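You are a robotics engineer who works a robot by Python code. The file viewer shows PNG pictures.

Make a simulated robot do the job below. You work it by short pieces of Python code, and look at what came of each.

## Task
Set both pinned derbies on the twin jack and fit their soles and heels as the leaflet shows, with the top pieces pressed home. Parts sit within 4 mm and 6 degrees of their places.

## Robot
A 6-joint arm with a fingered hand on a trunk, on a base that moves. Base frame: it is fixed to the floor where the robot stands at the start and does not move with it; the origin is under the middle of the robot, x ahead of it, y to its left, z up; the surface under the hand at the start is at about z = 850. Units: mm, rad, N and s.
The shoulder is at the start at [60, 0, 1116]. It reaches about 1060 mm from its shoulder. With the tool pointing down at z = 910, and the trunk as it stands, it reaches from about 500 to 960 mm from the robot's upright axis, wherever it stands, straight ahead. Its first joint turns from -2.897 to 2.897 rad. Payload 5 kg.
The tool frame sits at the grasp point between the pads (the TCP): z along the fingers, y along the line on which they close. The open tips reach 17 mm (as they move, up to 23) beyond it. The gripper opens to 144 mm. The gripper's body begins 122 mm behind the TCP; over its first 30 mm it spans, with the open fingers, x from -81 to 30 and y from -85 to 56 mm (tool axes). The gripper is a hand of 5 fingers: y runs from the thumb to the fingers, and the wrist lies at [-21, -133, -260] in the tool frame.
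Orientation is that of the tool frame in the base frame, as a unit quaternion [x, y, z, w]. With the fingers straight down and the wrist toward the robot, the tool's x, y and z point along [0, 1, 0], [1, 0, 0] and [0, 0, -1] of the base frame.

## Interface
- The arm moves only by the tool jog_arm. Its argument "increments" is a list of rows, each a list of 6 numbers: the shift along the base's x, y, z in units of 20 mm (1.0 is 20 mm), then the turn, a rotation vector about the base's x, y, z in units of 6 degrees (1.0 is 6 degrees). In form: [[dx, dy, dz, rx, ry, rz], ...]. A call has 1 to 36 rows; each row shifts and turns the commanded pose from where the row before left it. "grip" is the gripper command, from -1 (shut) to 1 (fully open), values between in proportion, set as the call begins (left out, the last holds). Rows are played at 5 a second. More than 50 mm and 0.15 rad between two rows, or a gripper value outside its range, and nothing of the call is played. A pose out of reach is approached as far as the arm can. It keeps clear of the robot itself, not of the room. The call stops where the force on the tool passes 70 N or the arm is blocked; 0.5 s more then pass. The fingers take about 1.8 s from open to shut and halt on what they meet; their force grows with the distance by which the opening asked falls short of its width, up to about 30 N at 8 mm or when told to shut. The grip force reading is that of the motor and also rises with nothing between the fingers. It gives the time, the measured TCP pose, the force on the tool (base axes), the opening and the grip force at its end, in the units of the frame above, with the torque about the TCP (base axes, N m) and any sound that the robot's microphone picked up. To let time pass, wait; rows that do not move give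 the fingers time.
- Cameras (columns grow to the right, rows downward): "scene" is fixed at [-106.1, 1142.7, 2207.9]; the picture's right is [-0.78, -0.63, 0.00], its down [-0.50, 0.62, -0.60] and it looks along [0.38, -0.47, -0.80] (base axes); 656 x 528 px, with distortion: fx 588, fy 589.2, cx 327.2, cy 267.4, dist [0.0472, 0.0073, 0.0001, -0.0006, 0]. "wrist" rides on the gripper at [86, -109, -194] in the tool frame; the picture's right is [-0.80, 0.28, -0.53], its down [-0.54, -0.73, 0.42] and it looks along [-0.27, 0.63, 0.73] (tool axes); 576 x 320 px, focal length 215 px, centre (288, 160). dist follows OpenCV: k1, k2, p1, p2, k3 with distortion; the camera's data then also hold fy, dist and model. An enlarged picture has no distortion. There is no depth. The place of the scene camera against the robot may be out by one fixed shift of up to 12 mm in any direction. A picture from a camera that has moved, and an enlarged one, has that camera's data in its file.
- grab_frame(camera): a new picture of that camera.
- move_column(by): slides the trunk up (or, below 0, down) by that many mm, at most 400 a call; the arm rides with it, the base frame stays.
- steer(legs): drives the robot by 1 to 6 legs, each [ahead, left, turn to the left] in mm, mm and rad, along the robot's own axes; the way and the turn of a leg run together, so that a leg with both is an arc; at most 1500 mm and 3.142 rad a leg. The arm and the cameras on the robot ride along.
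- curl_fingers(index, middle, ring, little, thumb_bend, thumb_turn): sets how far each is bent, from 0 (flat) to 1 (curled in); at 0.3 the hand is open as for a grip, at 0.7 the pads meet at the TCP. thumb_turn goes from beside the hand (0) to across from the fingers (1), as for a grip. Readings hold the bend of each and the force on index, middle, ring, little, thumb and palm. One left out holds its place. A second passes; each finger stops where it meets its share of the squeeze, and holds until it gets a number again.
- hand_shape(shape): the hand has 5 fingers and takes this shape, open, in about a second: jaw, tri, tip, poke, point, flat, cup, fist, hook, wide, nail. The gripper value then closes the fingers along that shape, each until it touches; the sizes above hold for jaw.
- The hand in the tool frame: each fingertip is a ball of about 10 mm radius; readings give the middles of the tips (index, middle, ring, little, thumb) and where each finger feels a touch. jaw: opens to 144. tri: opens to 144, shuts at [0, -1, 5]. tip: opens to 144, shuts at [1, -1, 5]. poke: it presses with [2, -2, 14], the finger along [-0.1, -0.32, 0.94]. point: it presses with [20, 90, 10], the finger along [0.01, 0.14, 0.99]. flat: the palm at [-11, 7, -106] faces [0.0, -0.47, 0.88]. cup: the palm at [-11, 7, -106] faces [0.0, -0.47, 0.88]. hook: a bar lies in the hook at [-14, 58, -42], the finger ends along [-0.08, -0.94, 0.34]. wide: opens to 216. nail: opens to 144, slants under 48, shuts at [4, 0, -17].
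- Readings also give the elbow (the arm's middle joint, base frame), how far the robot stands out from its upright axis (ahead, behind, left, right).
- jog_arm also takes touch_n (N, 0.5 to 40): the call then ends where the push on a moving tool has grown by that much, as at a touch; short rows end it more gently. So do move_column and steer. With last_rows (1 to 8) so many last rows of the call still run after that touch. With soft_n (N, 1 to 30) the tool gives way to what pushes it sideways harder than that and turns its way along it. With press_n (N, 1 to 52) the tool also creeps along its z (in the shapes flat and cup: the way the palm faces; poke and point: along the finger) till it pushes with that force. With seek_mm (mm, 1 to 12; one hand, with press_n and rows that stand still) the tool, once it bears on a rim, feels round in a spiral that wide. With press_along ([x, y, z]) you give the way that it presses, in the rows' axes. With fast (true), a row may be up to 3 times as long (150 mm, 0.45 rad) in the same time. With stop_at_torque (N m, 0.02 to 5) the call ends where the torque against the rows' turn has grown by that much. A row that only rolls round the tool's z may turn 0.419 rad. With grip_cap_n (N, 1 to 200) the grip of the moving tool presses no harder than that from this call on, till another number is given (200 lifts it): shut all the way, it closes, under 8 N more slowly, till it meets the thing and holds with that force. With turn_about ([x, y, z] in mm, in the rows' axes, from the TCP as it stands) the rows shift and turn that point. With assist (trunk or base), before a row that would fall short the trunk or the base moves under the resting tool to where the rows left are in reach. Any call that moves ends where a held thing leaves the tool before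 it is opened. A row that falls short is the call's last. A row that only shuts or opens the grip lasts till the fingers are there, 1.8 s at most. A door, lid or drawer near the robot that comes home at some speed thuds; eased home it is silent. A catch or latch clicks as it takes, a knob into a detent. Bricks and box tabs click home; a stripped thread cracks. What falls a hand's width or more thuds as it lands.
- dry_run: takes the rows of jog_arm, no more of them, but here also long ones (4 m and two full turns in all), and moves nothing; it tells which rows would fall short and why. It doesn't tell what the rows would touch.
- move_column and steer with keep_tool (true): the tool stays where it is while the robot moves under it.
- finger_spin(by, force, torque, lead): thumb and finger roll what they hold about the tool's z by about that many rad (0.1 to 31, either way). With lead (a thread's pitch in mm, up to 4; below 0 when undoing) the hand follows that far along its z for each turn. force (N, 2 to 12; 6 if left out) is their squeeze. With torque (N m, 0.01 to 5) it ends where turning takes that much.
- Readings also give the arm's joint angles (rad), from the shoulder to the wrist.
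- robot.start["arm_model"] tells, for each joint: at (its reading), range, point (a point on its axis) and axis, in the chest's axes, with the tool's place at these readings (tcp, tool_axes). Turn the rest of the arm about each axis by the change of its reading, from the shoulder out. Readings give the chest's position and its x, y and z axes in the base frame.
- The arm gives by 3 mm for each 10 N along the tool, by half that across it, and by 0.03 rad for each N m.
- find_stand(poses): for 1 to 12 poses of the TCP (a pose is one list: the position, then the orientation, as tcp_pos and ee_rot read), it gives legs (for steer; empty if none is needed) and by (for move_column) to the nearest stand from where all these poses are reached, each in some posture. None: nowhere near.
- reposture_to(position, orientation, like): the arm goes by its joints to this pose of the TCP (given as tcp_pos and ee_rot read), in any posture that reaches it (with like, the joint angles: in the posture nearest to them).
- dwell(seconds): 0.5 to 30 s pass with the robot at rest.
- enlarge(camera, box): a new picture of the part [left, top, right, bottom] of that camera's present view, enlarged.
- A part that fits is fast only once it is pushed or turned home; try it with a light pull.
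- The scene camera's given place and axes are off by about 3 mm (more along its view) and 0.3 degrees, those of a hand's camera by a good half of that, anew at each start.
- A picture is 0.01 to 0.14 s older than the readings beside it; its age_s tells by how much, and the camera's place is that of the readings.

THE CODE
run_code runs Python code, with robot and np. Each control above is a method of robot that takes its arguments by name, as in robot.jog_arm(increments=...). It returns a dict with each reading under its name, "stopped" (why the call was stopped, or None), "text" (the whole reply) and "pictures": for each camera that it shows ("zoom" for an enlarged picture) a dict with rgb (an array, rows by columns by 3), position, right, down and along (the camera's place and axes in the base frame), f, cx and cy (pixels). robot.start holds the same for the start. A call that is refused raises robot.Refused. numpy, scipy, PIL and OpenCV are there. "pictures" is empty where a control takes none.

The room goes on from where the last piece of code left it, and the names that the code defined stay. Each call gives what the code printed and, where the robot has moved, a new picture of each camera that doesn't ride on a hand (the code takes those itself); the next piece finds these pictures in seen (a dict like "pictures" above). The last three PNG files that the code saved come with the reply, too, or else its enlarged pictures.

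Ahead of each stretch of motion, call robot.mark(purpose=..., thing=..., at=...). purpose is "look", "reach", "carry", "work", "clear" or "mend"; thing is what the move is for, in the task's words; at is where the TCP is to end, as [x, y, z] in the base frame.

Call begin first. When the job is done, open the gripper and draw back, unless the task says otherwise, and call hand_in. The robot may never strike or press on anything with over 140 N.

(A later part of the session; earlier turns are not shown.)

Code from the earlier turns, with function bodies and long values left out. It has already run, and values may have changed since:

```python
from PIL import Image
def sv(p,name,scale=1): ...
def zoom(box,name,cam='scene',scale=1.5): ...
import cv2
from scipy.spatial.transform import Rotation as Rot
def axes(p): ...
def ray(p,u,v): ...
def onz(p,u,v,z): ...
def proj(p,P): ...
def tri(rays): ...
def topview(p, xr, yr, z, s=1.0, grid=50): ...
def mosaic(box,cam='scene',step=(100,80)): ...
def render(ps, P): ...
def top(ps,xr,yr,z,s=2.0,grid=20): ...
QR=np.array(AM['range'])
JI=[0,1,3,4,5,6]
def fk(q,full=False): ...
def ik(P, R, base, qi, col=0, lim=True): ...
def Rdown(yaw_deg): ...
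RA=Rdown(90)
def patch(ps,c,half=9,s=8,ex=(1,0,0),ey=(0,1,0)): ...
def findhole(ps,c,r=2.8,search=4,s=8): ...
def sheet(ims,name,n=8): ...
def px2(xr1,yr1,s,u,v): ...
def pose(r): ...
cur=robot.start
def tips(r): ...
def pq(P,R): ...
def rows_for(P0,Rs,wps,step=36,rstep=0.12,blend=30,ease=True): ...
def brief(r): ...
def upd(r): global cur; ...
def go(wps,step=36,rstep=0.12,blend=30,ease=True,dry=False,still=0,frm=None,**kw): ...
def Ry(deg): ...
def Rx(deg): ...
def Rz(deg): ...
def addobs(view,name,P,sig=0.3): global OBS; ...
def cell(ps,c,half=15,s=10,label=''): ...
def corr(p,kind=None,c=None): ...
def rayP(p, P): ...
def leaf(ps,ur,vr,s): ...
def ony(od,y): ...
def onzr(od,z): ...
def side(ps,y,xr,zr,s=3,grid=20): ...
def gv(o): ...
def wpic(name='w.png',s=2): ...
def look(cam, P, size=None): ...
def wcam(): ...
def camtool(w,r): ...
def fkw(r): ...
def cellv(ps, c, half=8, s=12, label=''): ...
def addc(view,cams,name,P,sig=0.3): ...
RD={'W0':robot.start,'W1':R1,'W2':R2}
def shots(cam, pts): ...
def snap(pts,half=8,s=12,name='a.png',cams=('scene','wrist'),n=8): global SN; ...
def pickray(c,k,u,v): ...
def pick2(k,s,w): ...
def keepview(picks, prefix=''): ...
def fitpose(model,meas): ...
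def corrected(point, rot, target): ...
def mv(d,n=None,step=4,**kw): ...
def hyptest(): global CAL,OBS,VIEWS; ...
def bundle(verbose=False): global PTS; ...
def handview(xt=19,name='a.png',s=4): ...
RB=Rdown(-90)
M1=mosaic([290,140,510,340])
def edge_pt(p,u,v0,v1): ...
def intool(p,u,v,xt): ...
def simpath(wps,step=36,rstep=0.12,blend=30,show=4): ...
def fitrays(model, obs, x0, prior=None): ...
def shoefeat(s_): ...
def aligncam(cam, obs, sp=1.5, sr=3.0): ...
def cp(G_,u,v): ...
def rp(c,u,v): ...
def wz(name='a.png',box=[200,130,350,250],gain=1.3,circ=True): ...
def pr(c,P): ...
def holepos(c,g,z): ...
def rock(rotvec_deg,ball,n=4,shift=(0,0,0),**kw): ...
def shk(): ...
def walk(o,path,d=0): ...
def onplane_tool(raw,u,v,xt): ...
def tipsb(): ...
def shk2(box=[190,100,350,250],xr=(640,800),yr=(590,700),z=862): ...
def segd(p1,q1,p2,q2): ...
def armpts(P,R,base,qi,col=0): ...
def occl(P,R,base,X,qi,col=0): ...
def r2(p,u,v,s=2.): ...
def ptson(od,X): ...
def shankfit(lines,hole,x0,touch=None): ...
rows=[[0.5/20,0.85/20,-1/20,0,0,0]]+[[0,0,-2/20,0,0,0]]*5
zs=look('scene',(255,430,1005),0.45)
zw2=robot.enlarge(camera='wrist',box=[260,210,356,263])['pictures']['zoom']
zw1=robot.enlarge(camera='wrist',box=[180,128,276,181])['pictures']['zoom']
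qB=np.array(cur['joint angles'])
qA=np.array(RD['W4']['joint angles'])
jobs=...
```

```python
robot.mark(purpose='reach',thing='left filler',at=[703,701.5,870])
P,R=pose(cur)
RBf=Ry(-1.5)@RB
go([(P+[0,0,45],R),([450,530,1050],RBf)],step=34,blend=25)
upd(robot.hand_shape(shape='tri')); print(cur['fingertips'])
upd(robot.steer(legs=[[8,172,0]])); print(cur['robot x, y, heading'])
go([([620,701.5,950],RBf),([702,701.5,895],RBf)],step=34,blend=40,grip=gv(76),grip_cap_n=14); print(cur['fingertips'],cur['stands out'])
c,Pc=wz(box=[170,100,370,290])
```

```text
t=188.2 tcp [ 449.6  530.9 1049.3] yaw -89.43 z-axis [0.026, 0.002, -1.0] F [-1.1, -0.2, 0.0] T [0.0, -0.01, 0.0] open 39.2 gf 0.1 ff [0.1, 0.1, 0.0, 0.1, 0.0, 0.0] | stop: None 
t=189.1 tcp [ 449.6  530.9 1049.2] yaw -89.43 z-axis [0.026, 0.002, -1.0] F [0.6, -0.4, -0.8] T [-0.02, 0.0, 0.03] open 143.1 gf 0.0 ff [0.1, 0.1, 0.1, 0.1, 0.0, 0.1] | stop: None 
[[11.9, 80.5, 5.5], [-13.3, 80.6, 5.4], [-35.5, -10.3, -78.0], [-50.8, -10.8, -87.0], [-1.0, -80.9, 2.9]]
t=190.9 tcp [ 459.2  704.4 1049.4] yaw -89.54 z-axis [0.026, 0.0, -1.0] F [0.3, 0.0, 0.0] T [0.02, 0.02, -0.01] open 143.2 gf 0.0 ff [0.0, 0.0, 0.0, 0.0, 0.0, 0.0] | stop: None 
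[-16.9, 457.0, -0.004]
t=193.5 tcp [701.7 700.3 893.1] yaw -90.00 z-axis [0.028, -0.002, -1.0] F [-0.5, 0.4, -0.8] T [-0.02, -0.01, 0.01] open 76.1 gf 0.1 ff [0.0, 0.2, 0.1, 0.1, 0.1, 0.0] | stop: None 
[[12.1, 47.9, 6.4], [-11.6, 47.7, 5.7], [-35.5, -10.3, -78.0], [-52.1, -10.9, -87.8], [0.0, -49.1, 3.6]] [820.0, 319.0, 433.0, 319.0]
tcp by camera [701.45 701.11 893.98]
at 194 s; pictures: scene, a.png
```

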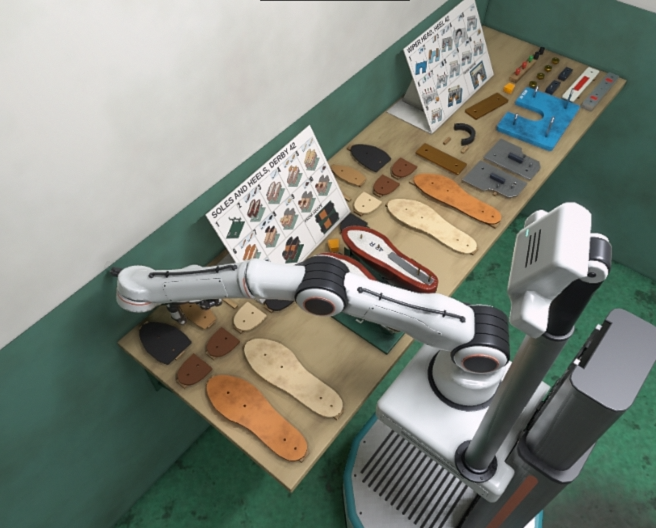

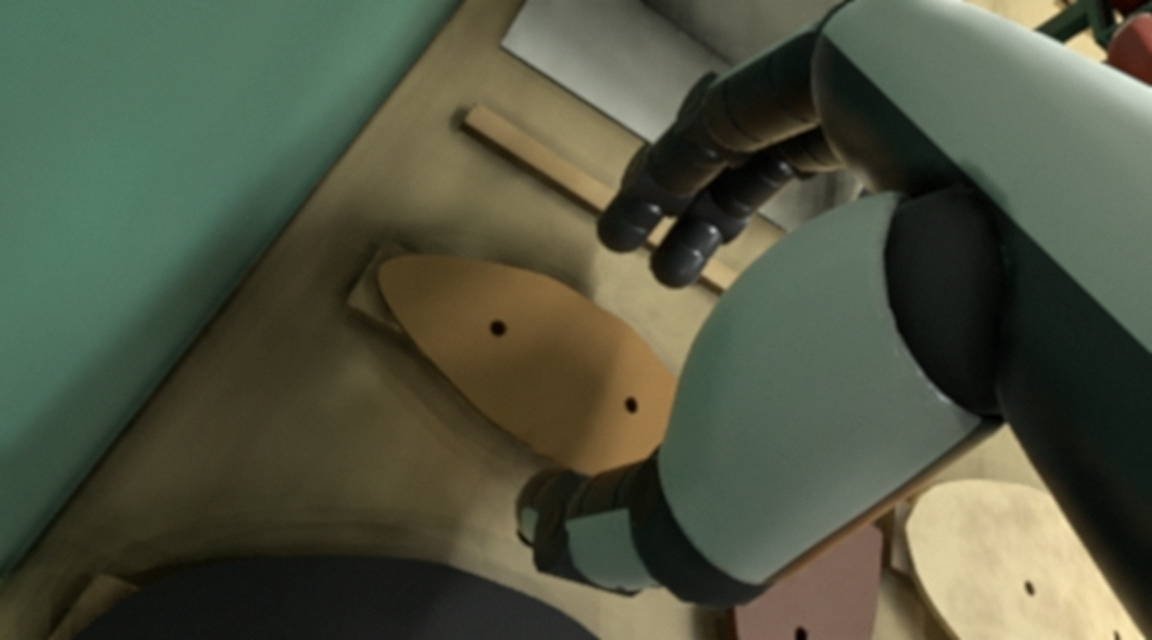

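```python
print(holepos(c,PTS['fillL0'],864.7),holepos(c,PTS['fillL1'],864.7),PTS['fillL0'],PTS['fillL1'])
Image.fromarray(top(c,(640,800),(650,790),864.5,6,10)).save('b.png')
zs=look('scene',(700,700,865),0.8); cs=corr(zs); sv(zs,'c.png',1.5)
```

```text
[734.49 700.17 864.7 ] [679.01 700.54 864.7 ] [735.12 701.54 864.71] [678.89 701.54 864.26]
at 194 s; pictures: b.png, c.png
```

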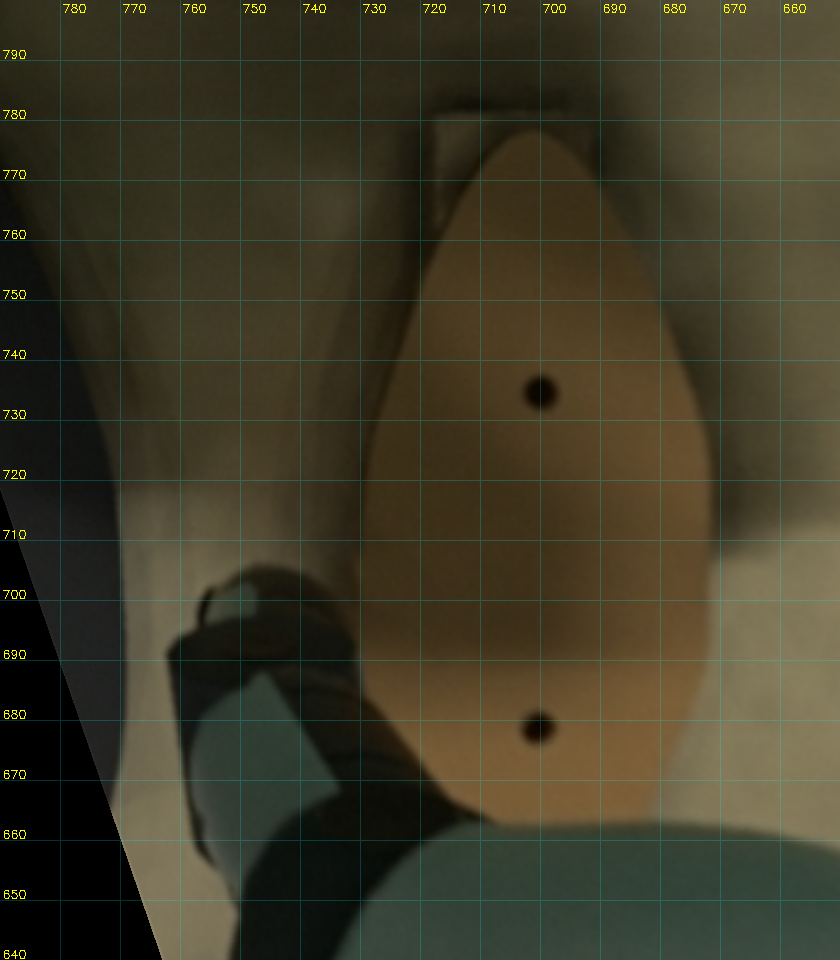

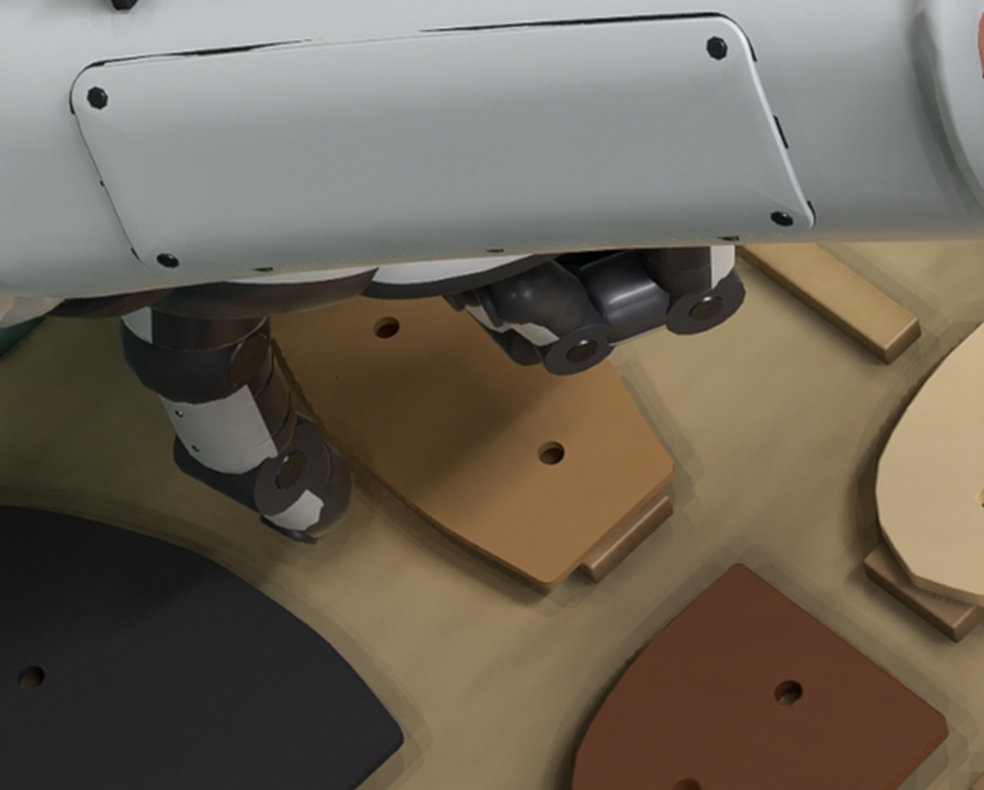

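```python
P,R=pose(cur)
go([(P+[1,0,-19],Rx(-1.3)@RBf)],step=10); 
mv([0,0,-7],n=5,touch_n=3); tipsb()
upd(robot.jog_arm(increments=[[0,0,0.4/20,0,0,0],[0]*6],grip=-1,grip_cap_n=14)); tipsb(); print(cur['fingertips'])
c,Pc=wz(box=[170,100,370,290])
print(holepos(c,PTS['fillL0'],864.7),holepos(c,PTS['fillL1'],864.7))
```

```text
t=194.6 tcp [702.  700.6 875.3] yaw -90.01 z-axis [0.026, -0.018, -1.0] F [0.1, 0.0, 1.0] T [0.04, 0.02, -0.02] open 76.1 gf 0.0 ff [0.0, 0.1, 0.1, 0.0, 0.0, 0.0] | stop: None 
t=196.0 tcp [703.3 700.9 868.6] yaw -90.13 z-axis [0.028, -0.02, -0.999] F [-0.3, 0.0, -0.2] T [-0.01, 0.02, 0.04] open 76.2 gf 0.2 ff [0.0, 0.0, 0.0, 0.0, 0.0, 0.0] | stop: None 
bend [0.49, 0.49, 0.95, 0.96, 0.49, 1.0] tips [[715.5, 652.9, 863.5], [691.8, 653.1, 863.5], [703.5, 749.9, 864.0]] touch []
t=198.1 tcp [703.3 700.9 868.6] yaw -90.13 z-axis [0.028, -0.02, -0.999] F [0.6, 0.2, 0.2] T [0.0, -0.05, -0.01] open 49.5 gf 14.5 ff [7.5, 6.2, 0.0, 0.0, 14.0, 0.0] | stop: None 
bend [0.57, 0.57, 1.0, 1.0, 0.55, 1.0] tips [[716.0, 667.8, 864.0], [690.1, 666.4, 863.4], [703.9, 740.2, 863.8]] touch [('i', [715.8, 674.8, 863.9], [12.4, 26.0, 5.6]), ('m', [693.2, 675.4, 863.7], [-10.2, 25.4, 5.1]), ('t', [703.1, 731.0, 863.6], [-0.4, -30.2, 4.4])]
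[[12.6, 33.0, 5.6], [-13.3, 34.4, 5.5], [-35.2, -9.7, -89.4], [-52.4, -9.2, -97.3], [0.4, -39.4, 4.0]]
tcp by camera [702.3  701.49 868.86]
[734.12 702.67 864.7 ] [681.51 705.54 864.7 ]
at 198 s; pictures: scene, a.png
```

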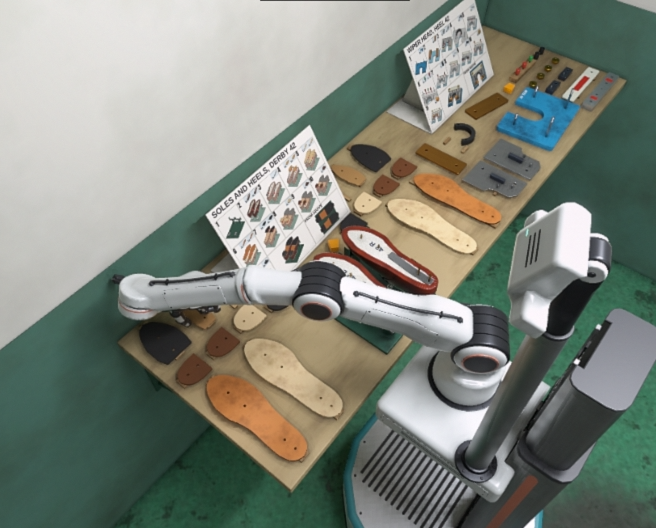

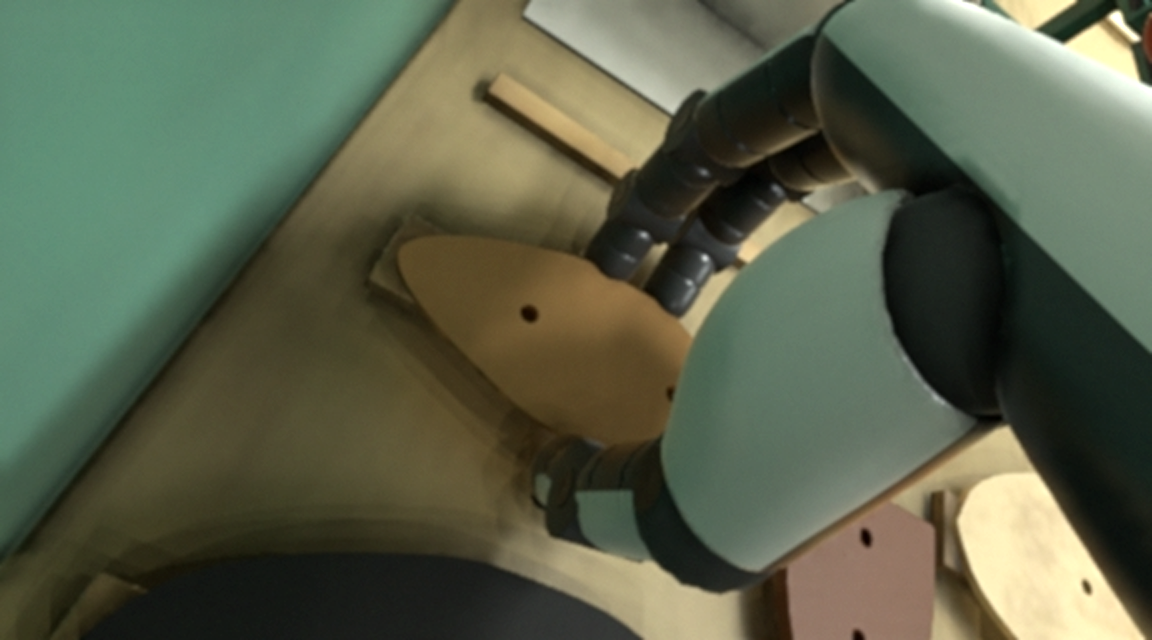

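```python
zw=robot.enlarge(camera='wrist',box=[240,175,336,228])['pictures']['zoom']; cw=corr(zw)
im=np.clip(cv2.resize(zw['rgb'],None,fx=2,fy=2,interpolation=cv2.INTER_CUBIC)*1.5,0,255).astype(np.uint8); Image.fromarray(im).save('a.png')
zs=look('scene',(690,705,865),0.6); cs=corr(zs); sv(zs,'c.png',2)
Image.fromarray(top(cw,(665,750),(680,725),864.5,12,5)).save('b.png')
```

```text
at 198 s; pictures: a.png, c.png, b.png
```

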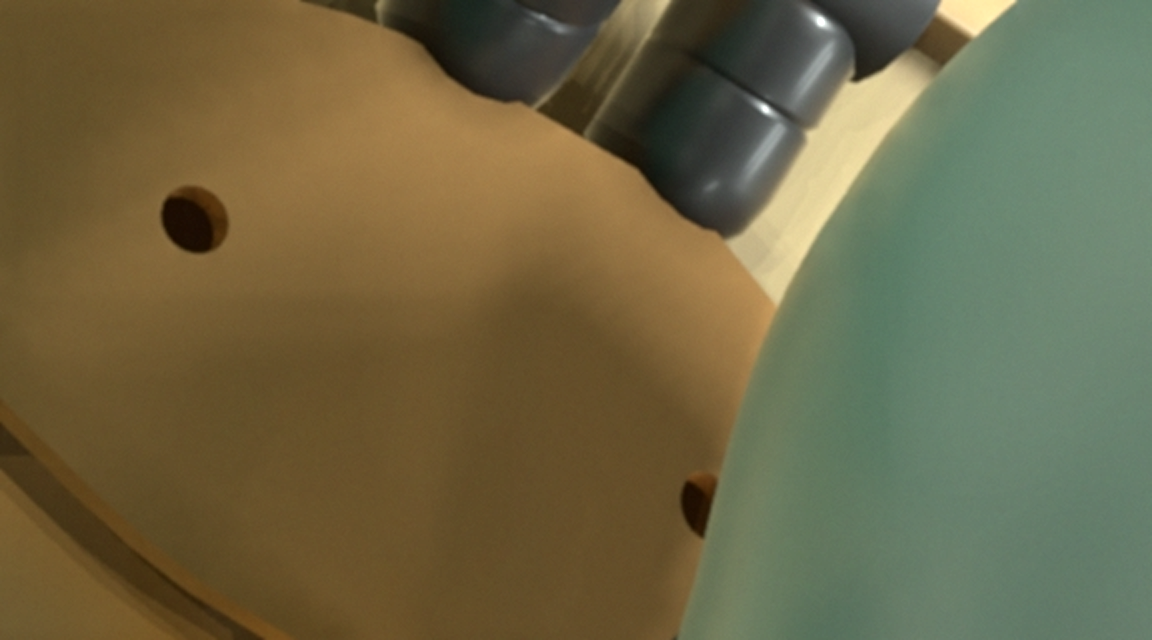

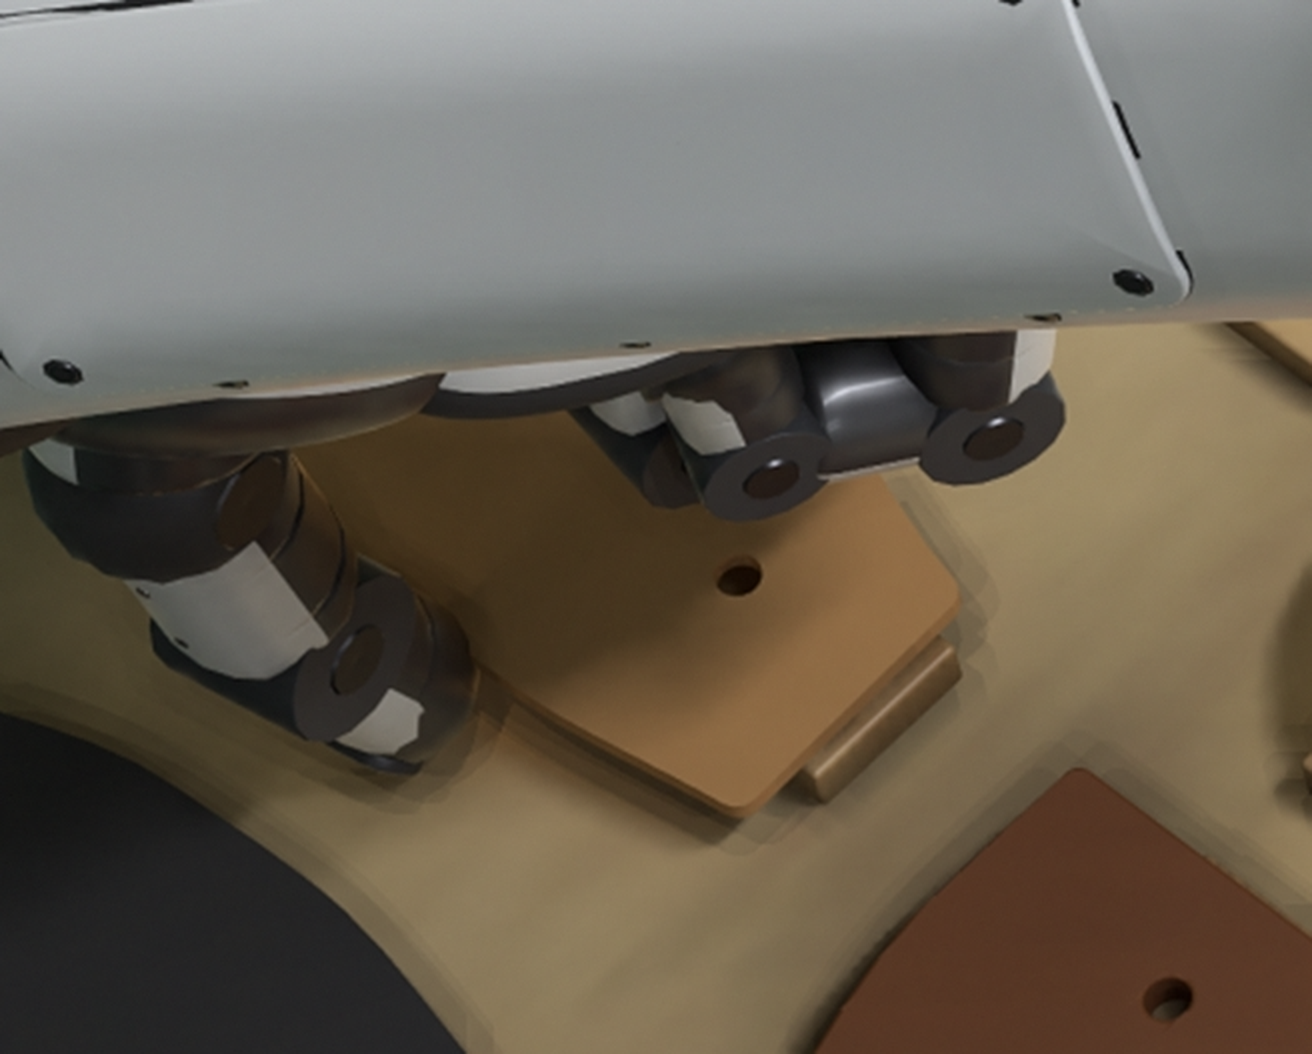

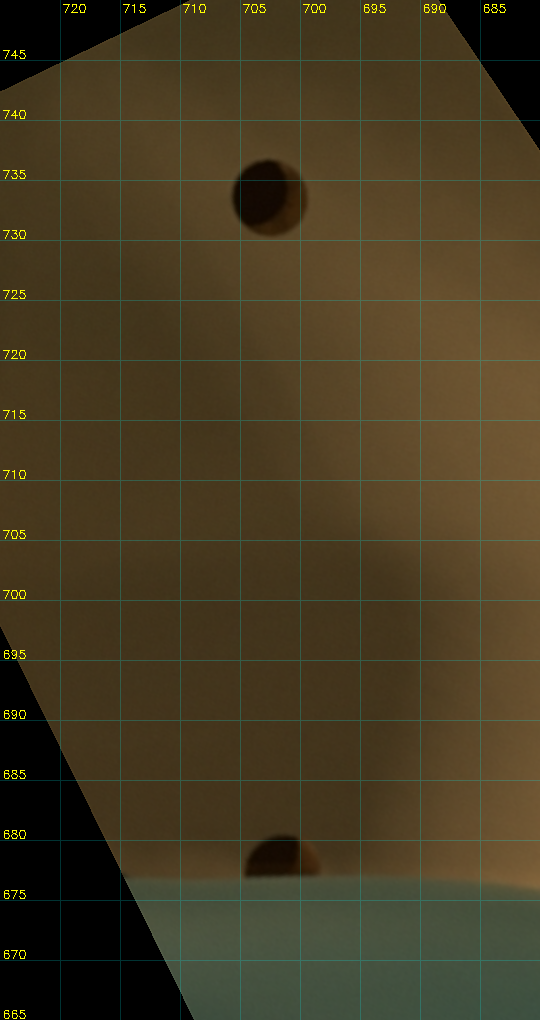

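```python
def tocam(c,X): return axes(c)@(np.array(X,float)-c['position'])
def fromcam(o,A,Xc): return o+A.T@Xc
def wcor(): return corr(wcam())
IH={'h0':tocam(cw,[733.5,702.5,864.5]),'h1':tocam(cw,[677.3,701.5,864.3])}
def plan2(Ha,Hb,Ta,Tb,dz,level=False):
    # yaw and shift that bring the held points Ha,Hb over Ta,Tb, their middle dz above
    u=Ha-Hb; v=Ta-Tb; a=np.arctan2(v[1],v[0])-np.arctan2(u[1],u[0]); a=(a+np.pi)%(2*np.pi)-np.pi
    rot=Rot.from_rotvec([0,0,a]); tg=(Ta+Tb)/2+[0,0,dz]
    return corrected((Ha+Hb)/2,rot,tg)
H0=fromcam(cw['position'],axes(cw),IH['h0']); H1=fromcam(cw['position'],axes(cw),IH['h1'])
Pn,Rn=plan2(H0,H1,PTS['Lt0'],PTS['Lt1'],11); print(Pn)
robot.mark(purpose='carry',thing='left filler',at=[float(x) for x in Pn-[0,0,14]])
P,R=pose(cur)
go([(P+[0,0,25],R),([580,690,985],R),(Pn+[8,45,28],Rn),(Pn,Rn)],step=32,blend=25); tipsb()
c,Pc=wz(box=[170,100,370,290])
zw=robot.enlarge(camera='wrist',box=[240,175,336,228])['pictures']['zoom']; sv(zw,'b.png',2)
zs=look('scene',(430,427,1005),0.8); cs=corr(zs); sv(zs,'c.png',1.5)
```

```text
[ 429.51  425.92 1020.63]
t=202.2 tcp [ 428.6  427.6 1019.2] yaw -91.27 z-axis [0.028, -0.018, -0.999] F [-0.4, -0.9, 0.1] T [0.04, 0.01, -0.01] open 49.5 gf 13.7 ff [7.4, 6.3, 0.0, 0.0, 13.8, 0.0] | stop: None 
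bend [0.57, 0.57, 1.0, 1.0, 0.55, 1.0] tips [[440.6, 394.2, 1014.5], [414.7, 393.4, 1013.9], [430.0, 466.9, 1014.5]] touch [('i', [439.6, 401.5, 1014.6], [11.4, 25.8, 5.4]), ('m', [416.2, 401.1, 1014.1], [-12.0, 26.7, 5.2]), ('t', [429.4, 458.9, 1014.3], [0.0, -31.4, 4.3])]
tcp by camera [ 428.92  427.98 1020.49]
at 202 s; pictures: scene, a.png, b.png, c.png
```

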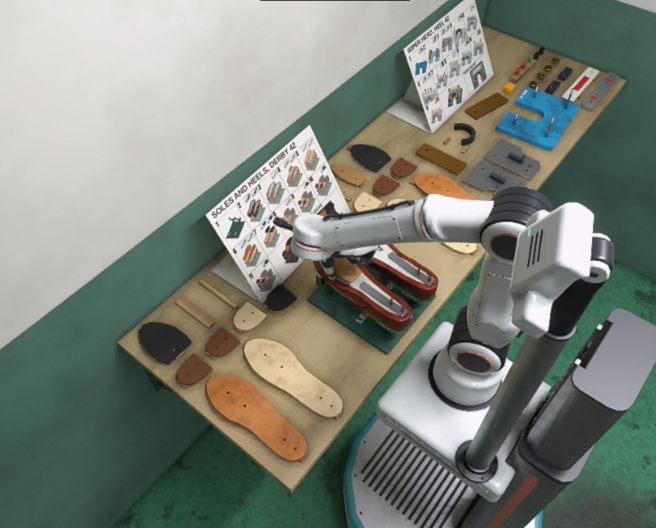

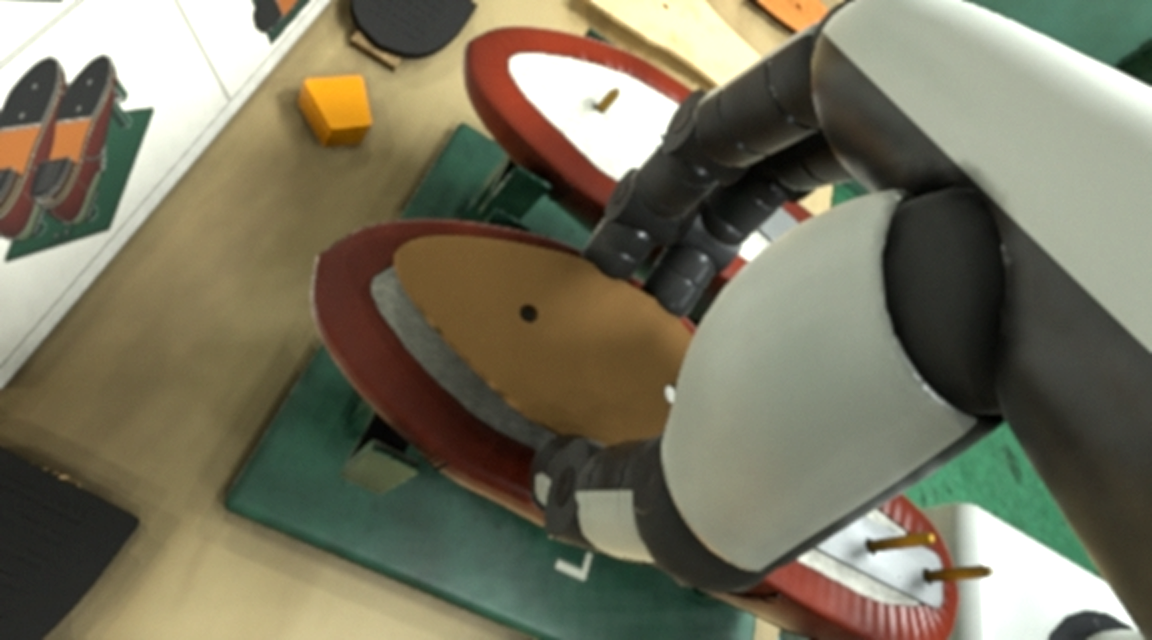

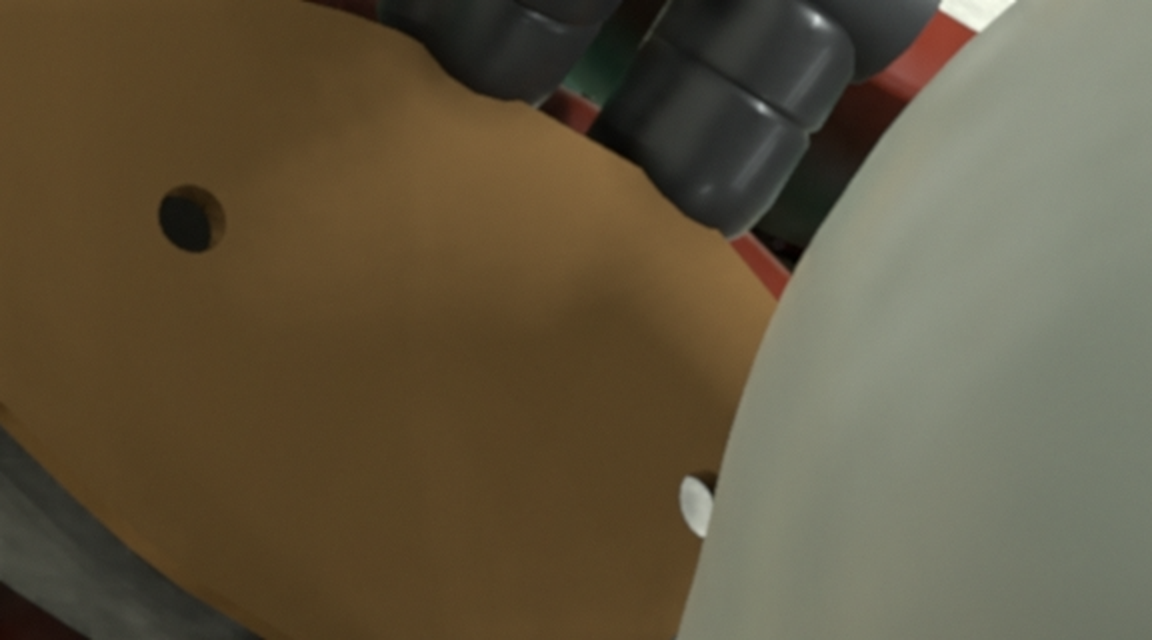

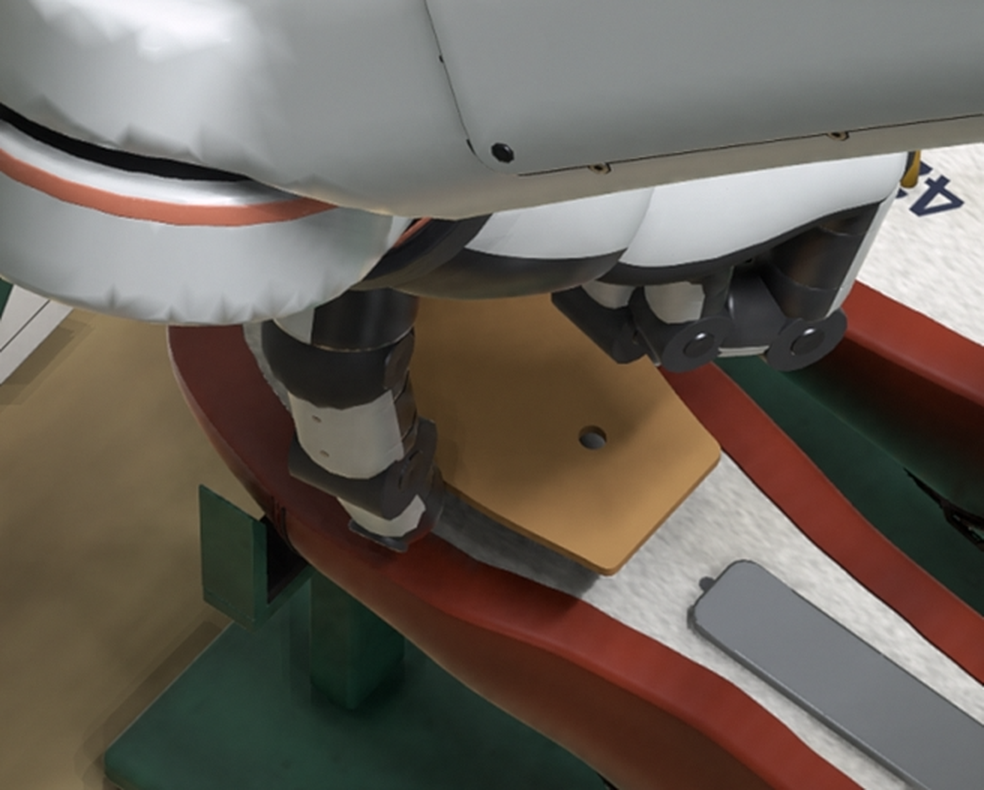

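```python
FR=shoefeat('R'); FL=shoefeat('L')
def cells(W={},S={},half=7,s=14,name='a.png',n=6,gain=1.0):
    global CL
    CL={'G':{},'cam':{},'half':half,'s':s,'P':{}}; ims=[]
    for key,cam,pts in (('w','wrist',W),('s','scene',S)):
        if not pts: continue
        c=corr(shots(cam,list(pts.values()))); CL['cam'][key]=c
        for k,P in pts.items():
            im,G=cellv(c,P,half,s,k+' '+key); 
            g=min(3.0,gain*170/max(30,np.percentile(im,85))); im=np.clip(im*max(1,g),0,255).astype(np.uint8)
            CL['G'][key,k]=G; CL['P'][key,k]=np.array(P,float); ims.append(im)
    CL['size']=ims[0].shape[0]; sheet(ims,name,min(n,len(ims)))
def cr(key,k,u,v):
    z=CL['size']; G=CL['G'][key,k][int(v)%z,int(u)%z]; o=CL['cam'][key][0]['position']; d=G-o; return o,d/np.linalg.norm(d)
def alignw(picks,key='w',sp=1.5,sr=2.0,sig=0.35):
    cam=CL['cam'][key][0]
    return aligncam(cam,[(CL['P'][key,k],ptson(cr(key,k,*uv),CL['P'][key,k]),sig) for k,uv in picks.items()],sp,sr)
c_=wcor(); H={k:fromcam(c_['position'],axes(c_),v) for k,v in IH.items()}; print(H)
cells(W={'Lt2':FL['t2'],'Lt3':FL['t3'],'Rt0':FR['t0'],'Rb0':FR['b0']},S={'h1':H['h1'],'Lt2':FL['t2']})
```

```text
{'h0': array([ 460.41,  429.73, 1015.82]), 'h1': array([ 404.2 ,  429.82, 1015.67])}
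at 202 s; pictures: a.png
```

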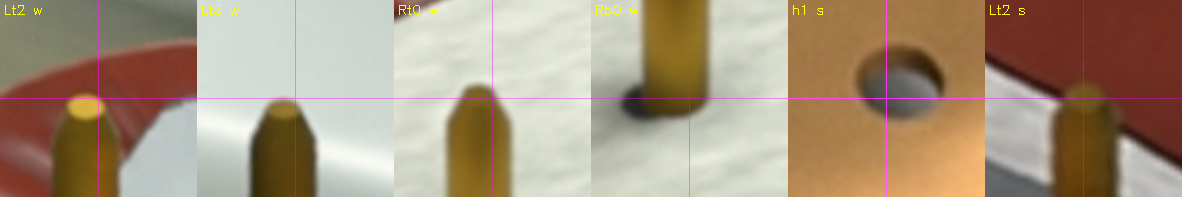

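```python
mw,ow,Aw=alignw({'Lt2':(85,106),'Lt3':(283,109),'Rt0':(477,92),'Rb0':(676,97)})
H={k:fromcam(ow,Aw,v) for k,v in IH.items()}; print(H)
od=cr('s','h1',900,83); print('scene ray nearest',ptson(od,H['h1']),'at same z',od[0]+od[1]*(H['h1'][2]-od[0][2])/od[1][2])
d=H['h1']-ow; print(tri([od,(ow,d/np.linalg.norm(d))]))
```

```text
align [-0.72  0.53  0.17  0.44  0.92  0.14] res [0.03 0.15 0.25 0.15]
{'h0': array([ 459.35,  428.81, 1016.38]), 'h1': array([ 403.14,  429.02, 1016.14])}
scene ray nearest [ 403.76  428.71 1016.59] at same z [ 403.95  428.44 1016.14]
(array([ 403.54,  429.24, 1017.01]), [0.23, 0.23])
at 202 s; pictures: none, as the robot has not moved
```

```python
rows=[[0,-1.95/20,-2/20,0,0,0]]+[[0,0,-2/20,0,0,0]]*7
upd(robot.jog_arm(increments=rows,touch_n=4)); tipsb()
c_=wcor(); H={k:fromcam(c_['position'],axes(c_),v) for k,v in IH.items()}; print(H)
zw=robot.enlarge(camera='wrist',box=[240,175,336,228])['pictures']['zoom']; sv(zw,'b.png',2)
zs=look('scene',(420,427,1000),0.5); cs=corr(zs); sv(zs,'c.png',1.5)
```

```text
t=204.4 tcp [ 428.3  423.9 1008.6] yaw -91.27 z-axis [0.028, -0.018, -0.999] F [-0.3, 0.5, 1.9] T [0.04, 0.01, -0.01] open 49.5 gf 14.0 ff [7.4, 6.1, 0.1, 0.0, 15.4, 0.0] | stop: stopped in row 8: the force on the tool changed by as much as was asked; the commanded pose now lies on the row's line, as far along as the tool got 
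bend [0.57, 0.57, 1.0, 1.0, 0.55, 1.0] tips [[440.3, 390.5, 1003.9], [414.4, 389.7, 1003.3], [429.7, 463.2, 1003.9]] touch [('i', [439.9, 397.6, 1004.0], [12.0, 26.0, 5.4]), ('m', [415.6, 397.6, 1004.6], [-12.2, 26.5, 4.1]), ('t', [429.6, 455.4, 1003.2], [0.5, -31.6, 4.9])]
{'h0': array([ 460.11,  426.03, 1005.22]), 'h1': array([ 403.9 ,  426.12, 1005.07])}
at 204 s; pictures: scene, b.png, c.png
```

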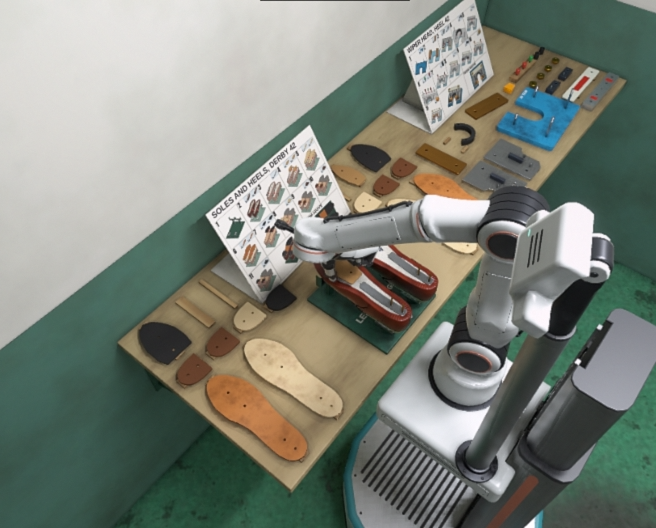

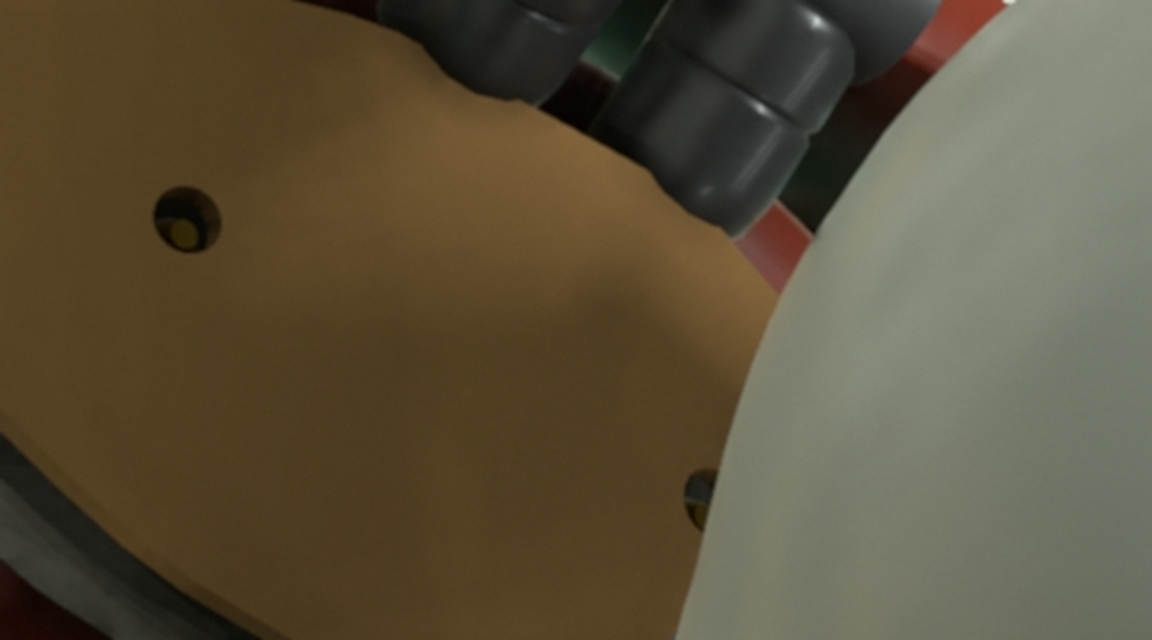

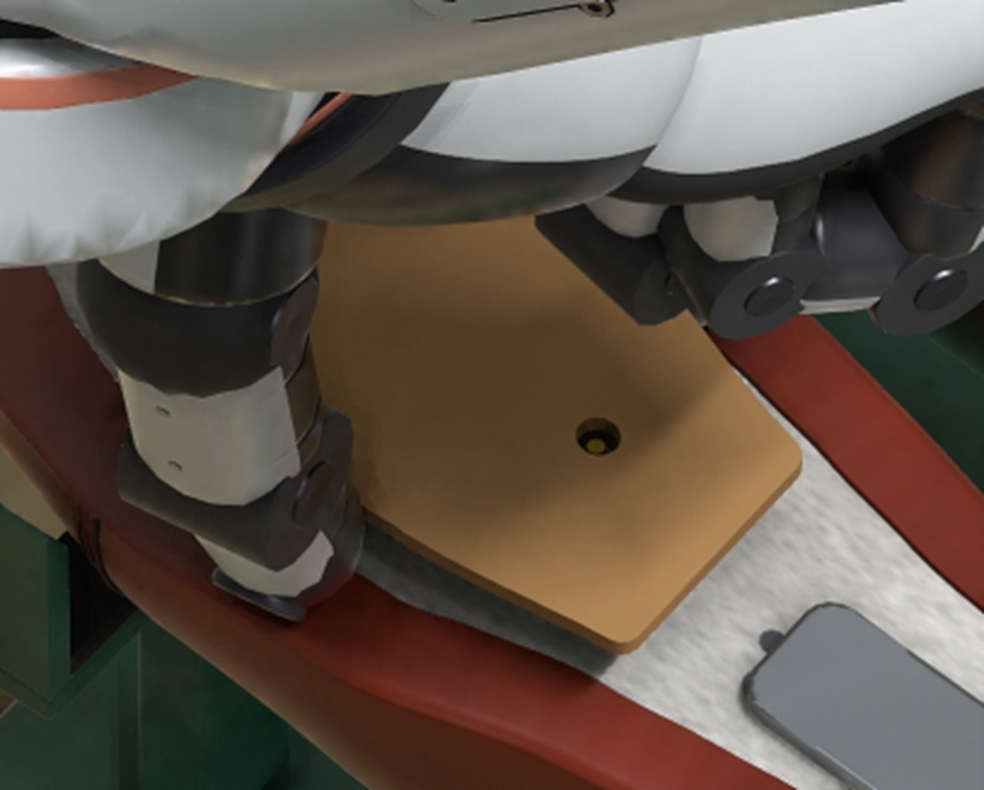

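```python
robot.mark(purpose='clear',thing='left filler',at=[428,424,1060])
upd(robot.jog_arm(increments=[[0]*6,[0]*6,[0]*6],grip=gv(72))); tipsb()
c,Pc=wz(box=[200,130,350,250])
zs=look('scene',(420,427,1000),0.5); cs=corr(zs); sv(zs,'c.png',1.5)
```

```text
t=206.4 tcp [ 428.2  423.7 1008.1] yaw -91.28 z-axis [0.028, -0.02, -0.999] F [-0.7, 0.5, -0.5] T [0.03, 0.01, 0.03] open 72.1 gf 0.0 ff [0.0, 0.0, 0.0, 0.1, 0.0, 0.0] | stop: None 
bend [0.5, 0.5, 0.95, 0.96, 0.5, 1.0] tips [[439.5, 377.3, 1003.5], [415.3, 378.1, 1003.1], [428.8, 471.9, 1003.7]] touch []
tcp by camera [ 428.72  424.89 1009.41]
at 206 s; pictures: scene, a.png, c.png
```

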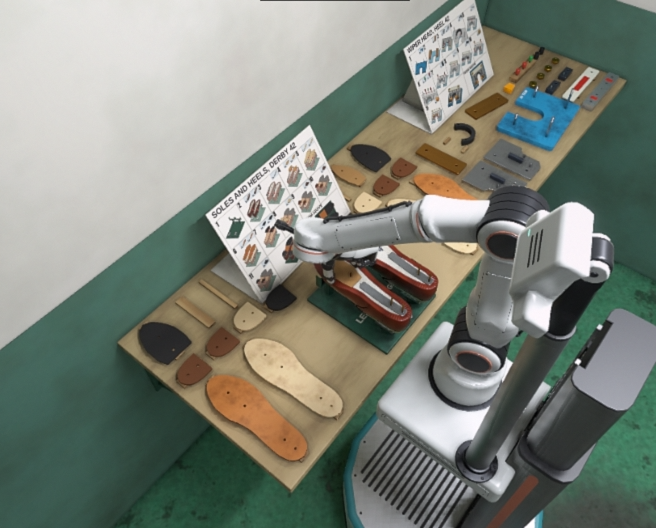

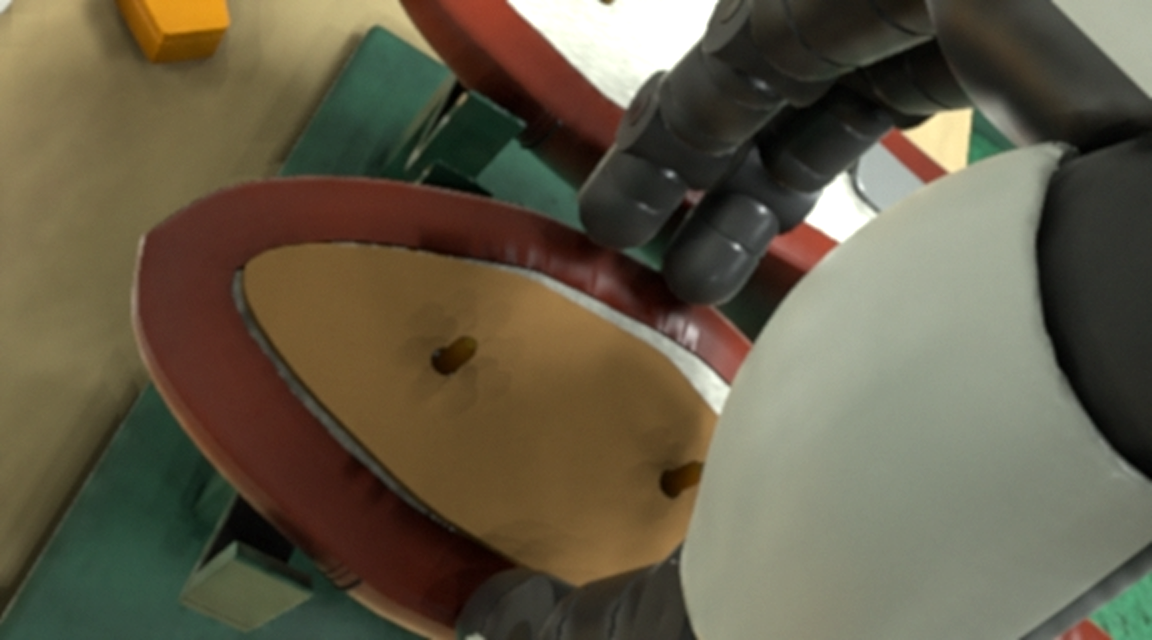

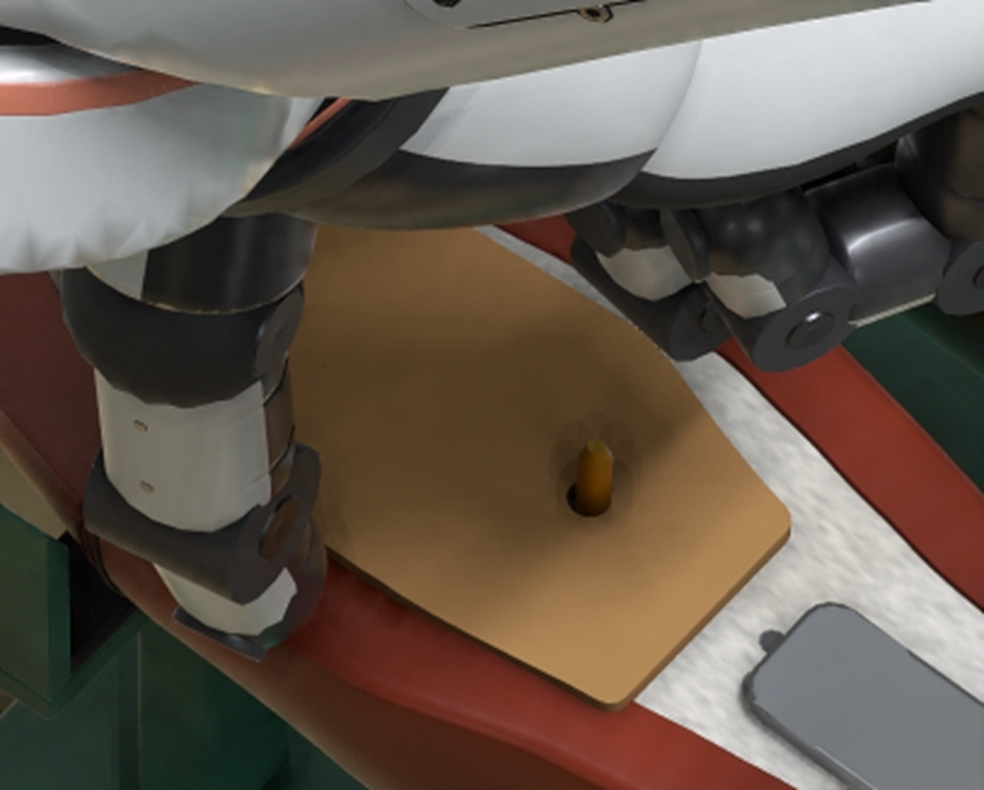

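```python
cR=corr([look('scene',(715,33,865),1.0)])
a=top(cR,(640,800),(-20,87),864.5,5,10)
cM=corr(M1) if not isinstance(M1,dict) else corr(M1)
b=top(cM,(640,800),(648,755),864.5,5,10)
c3=top(cM,(365,525),(373,480),991,5,10)
c4=top(cM,(365,525),(254,361),991,5,10)
h=min(x.shape[0] for x in (a,b,c3,c4))
Image.fromarray(np.hstack([b[:h],a[:h]])).save('a.png'); Image.fromarray(np.hstack([c3[:h],c4[:h]])).save('b.png')
c5=top(corr([look('scene',(420,427,1000),1.0)]),(365,525),(373,480),995,5,10); c6=top(c,(365,525),(373,480),995,5,10)
Image.fromarray(np.hstack([c5,c6])).save('c.png')
```

```text
at 206 s; pictures: a.png, b.png, c.png
```

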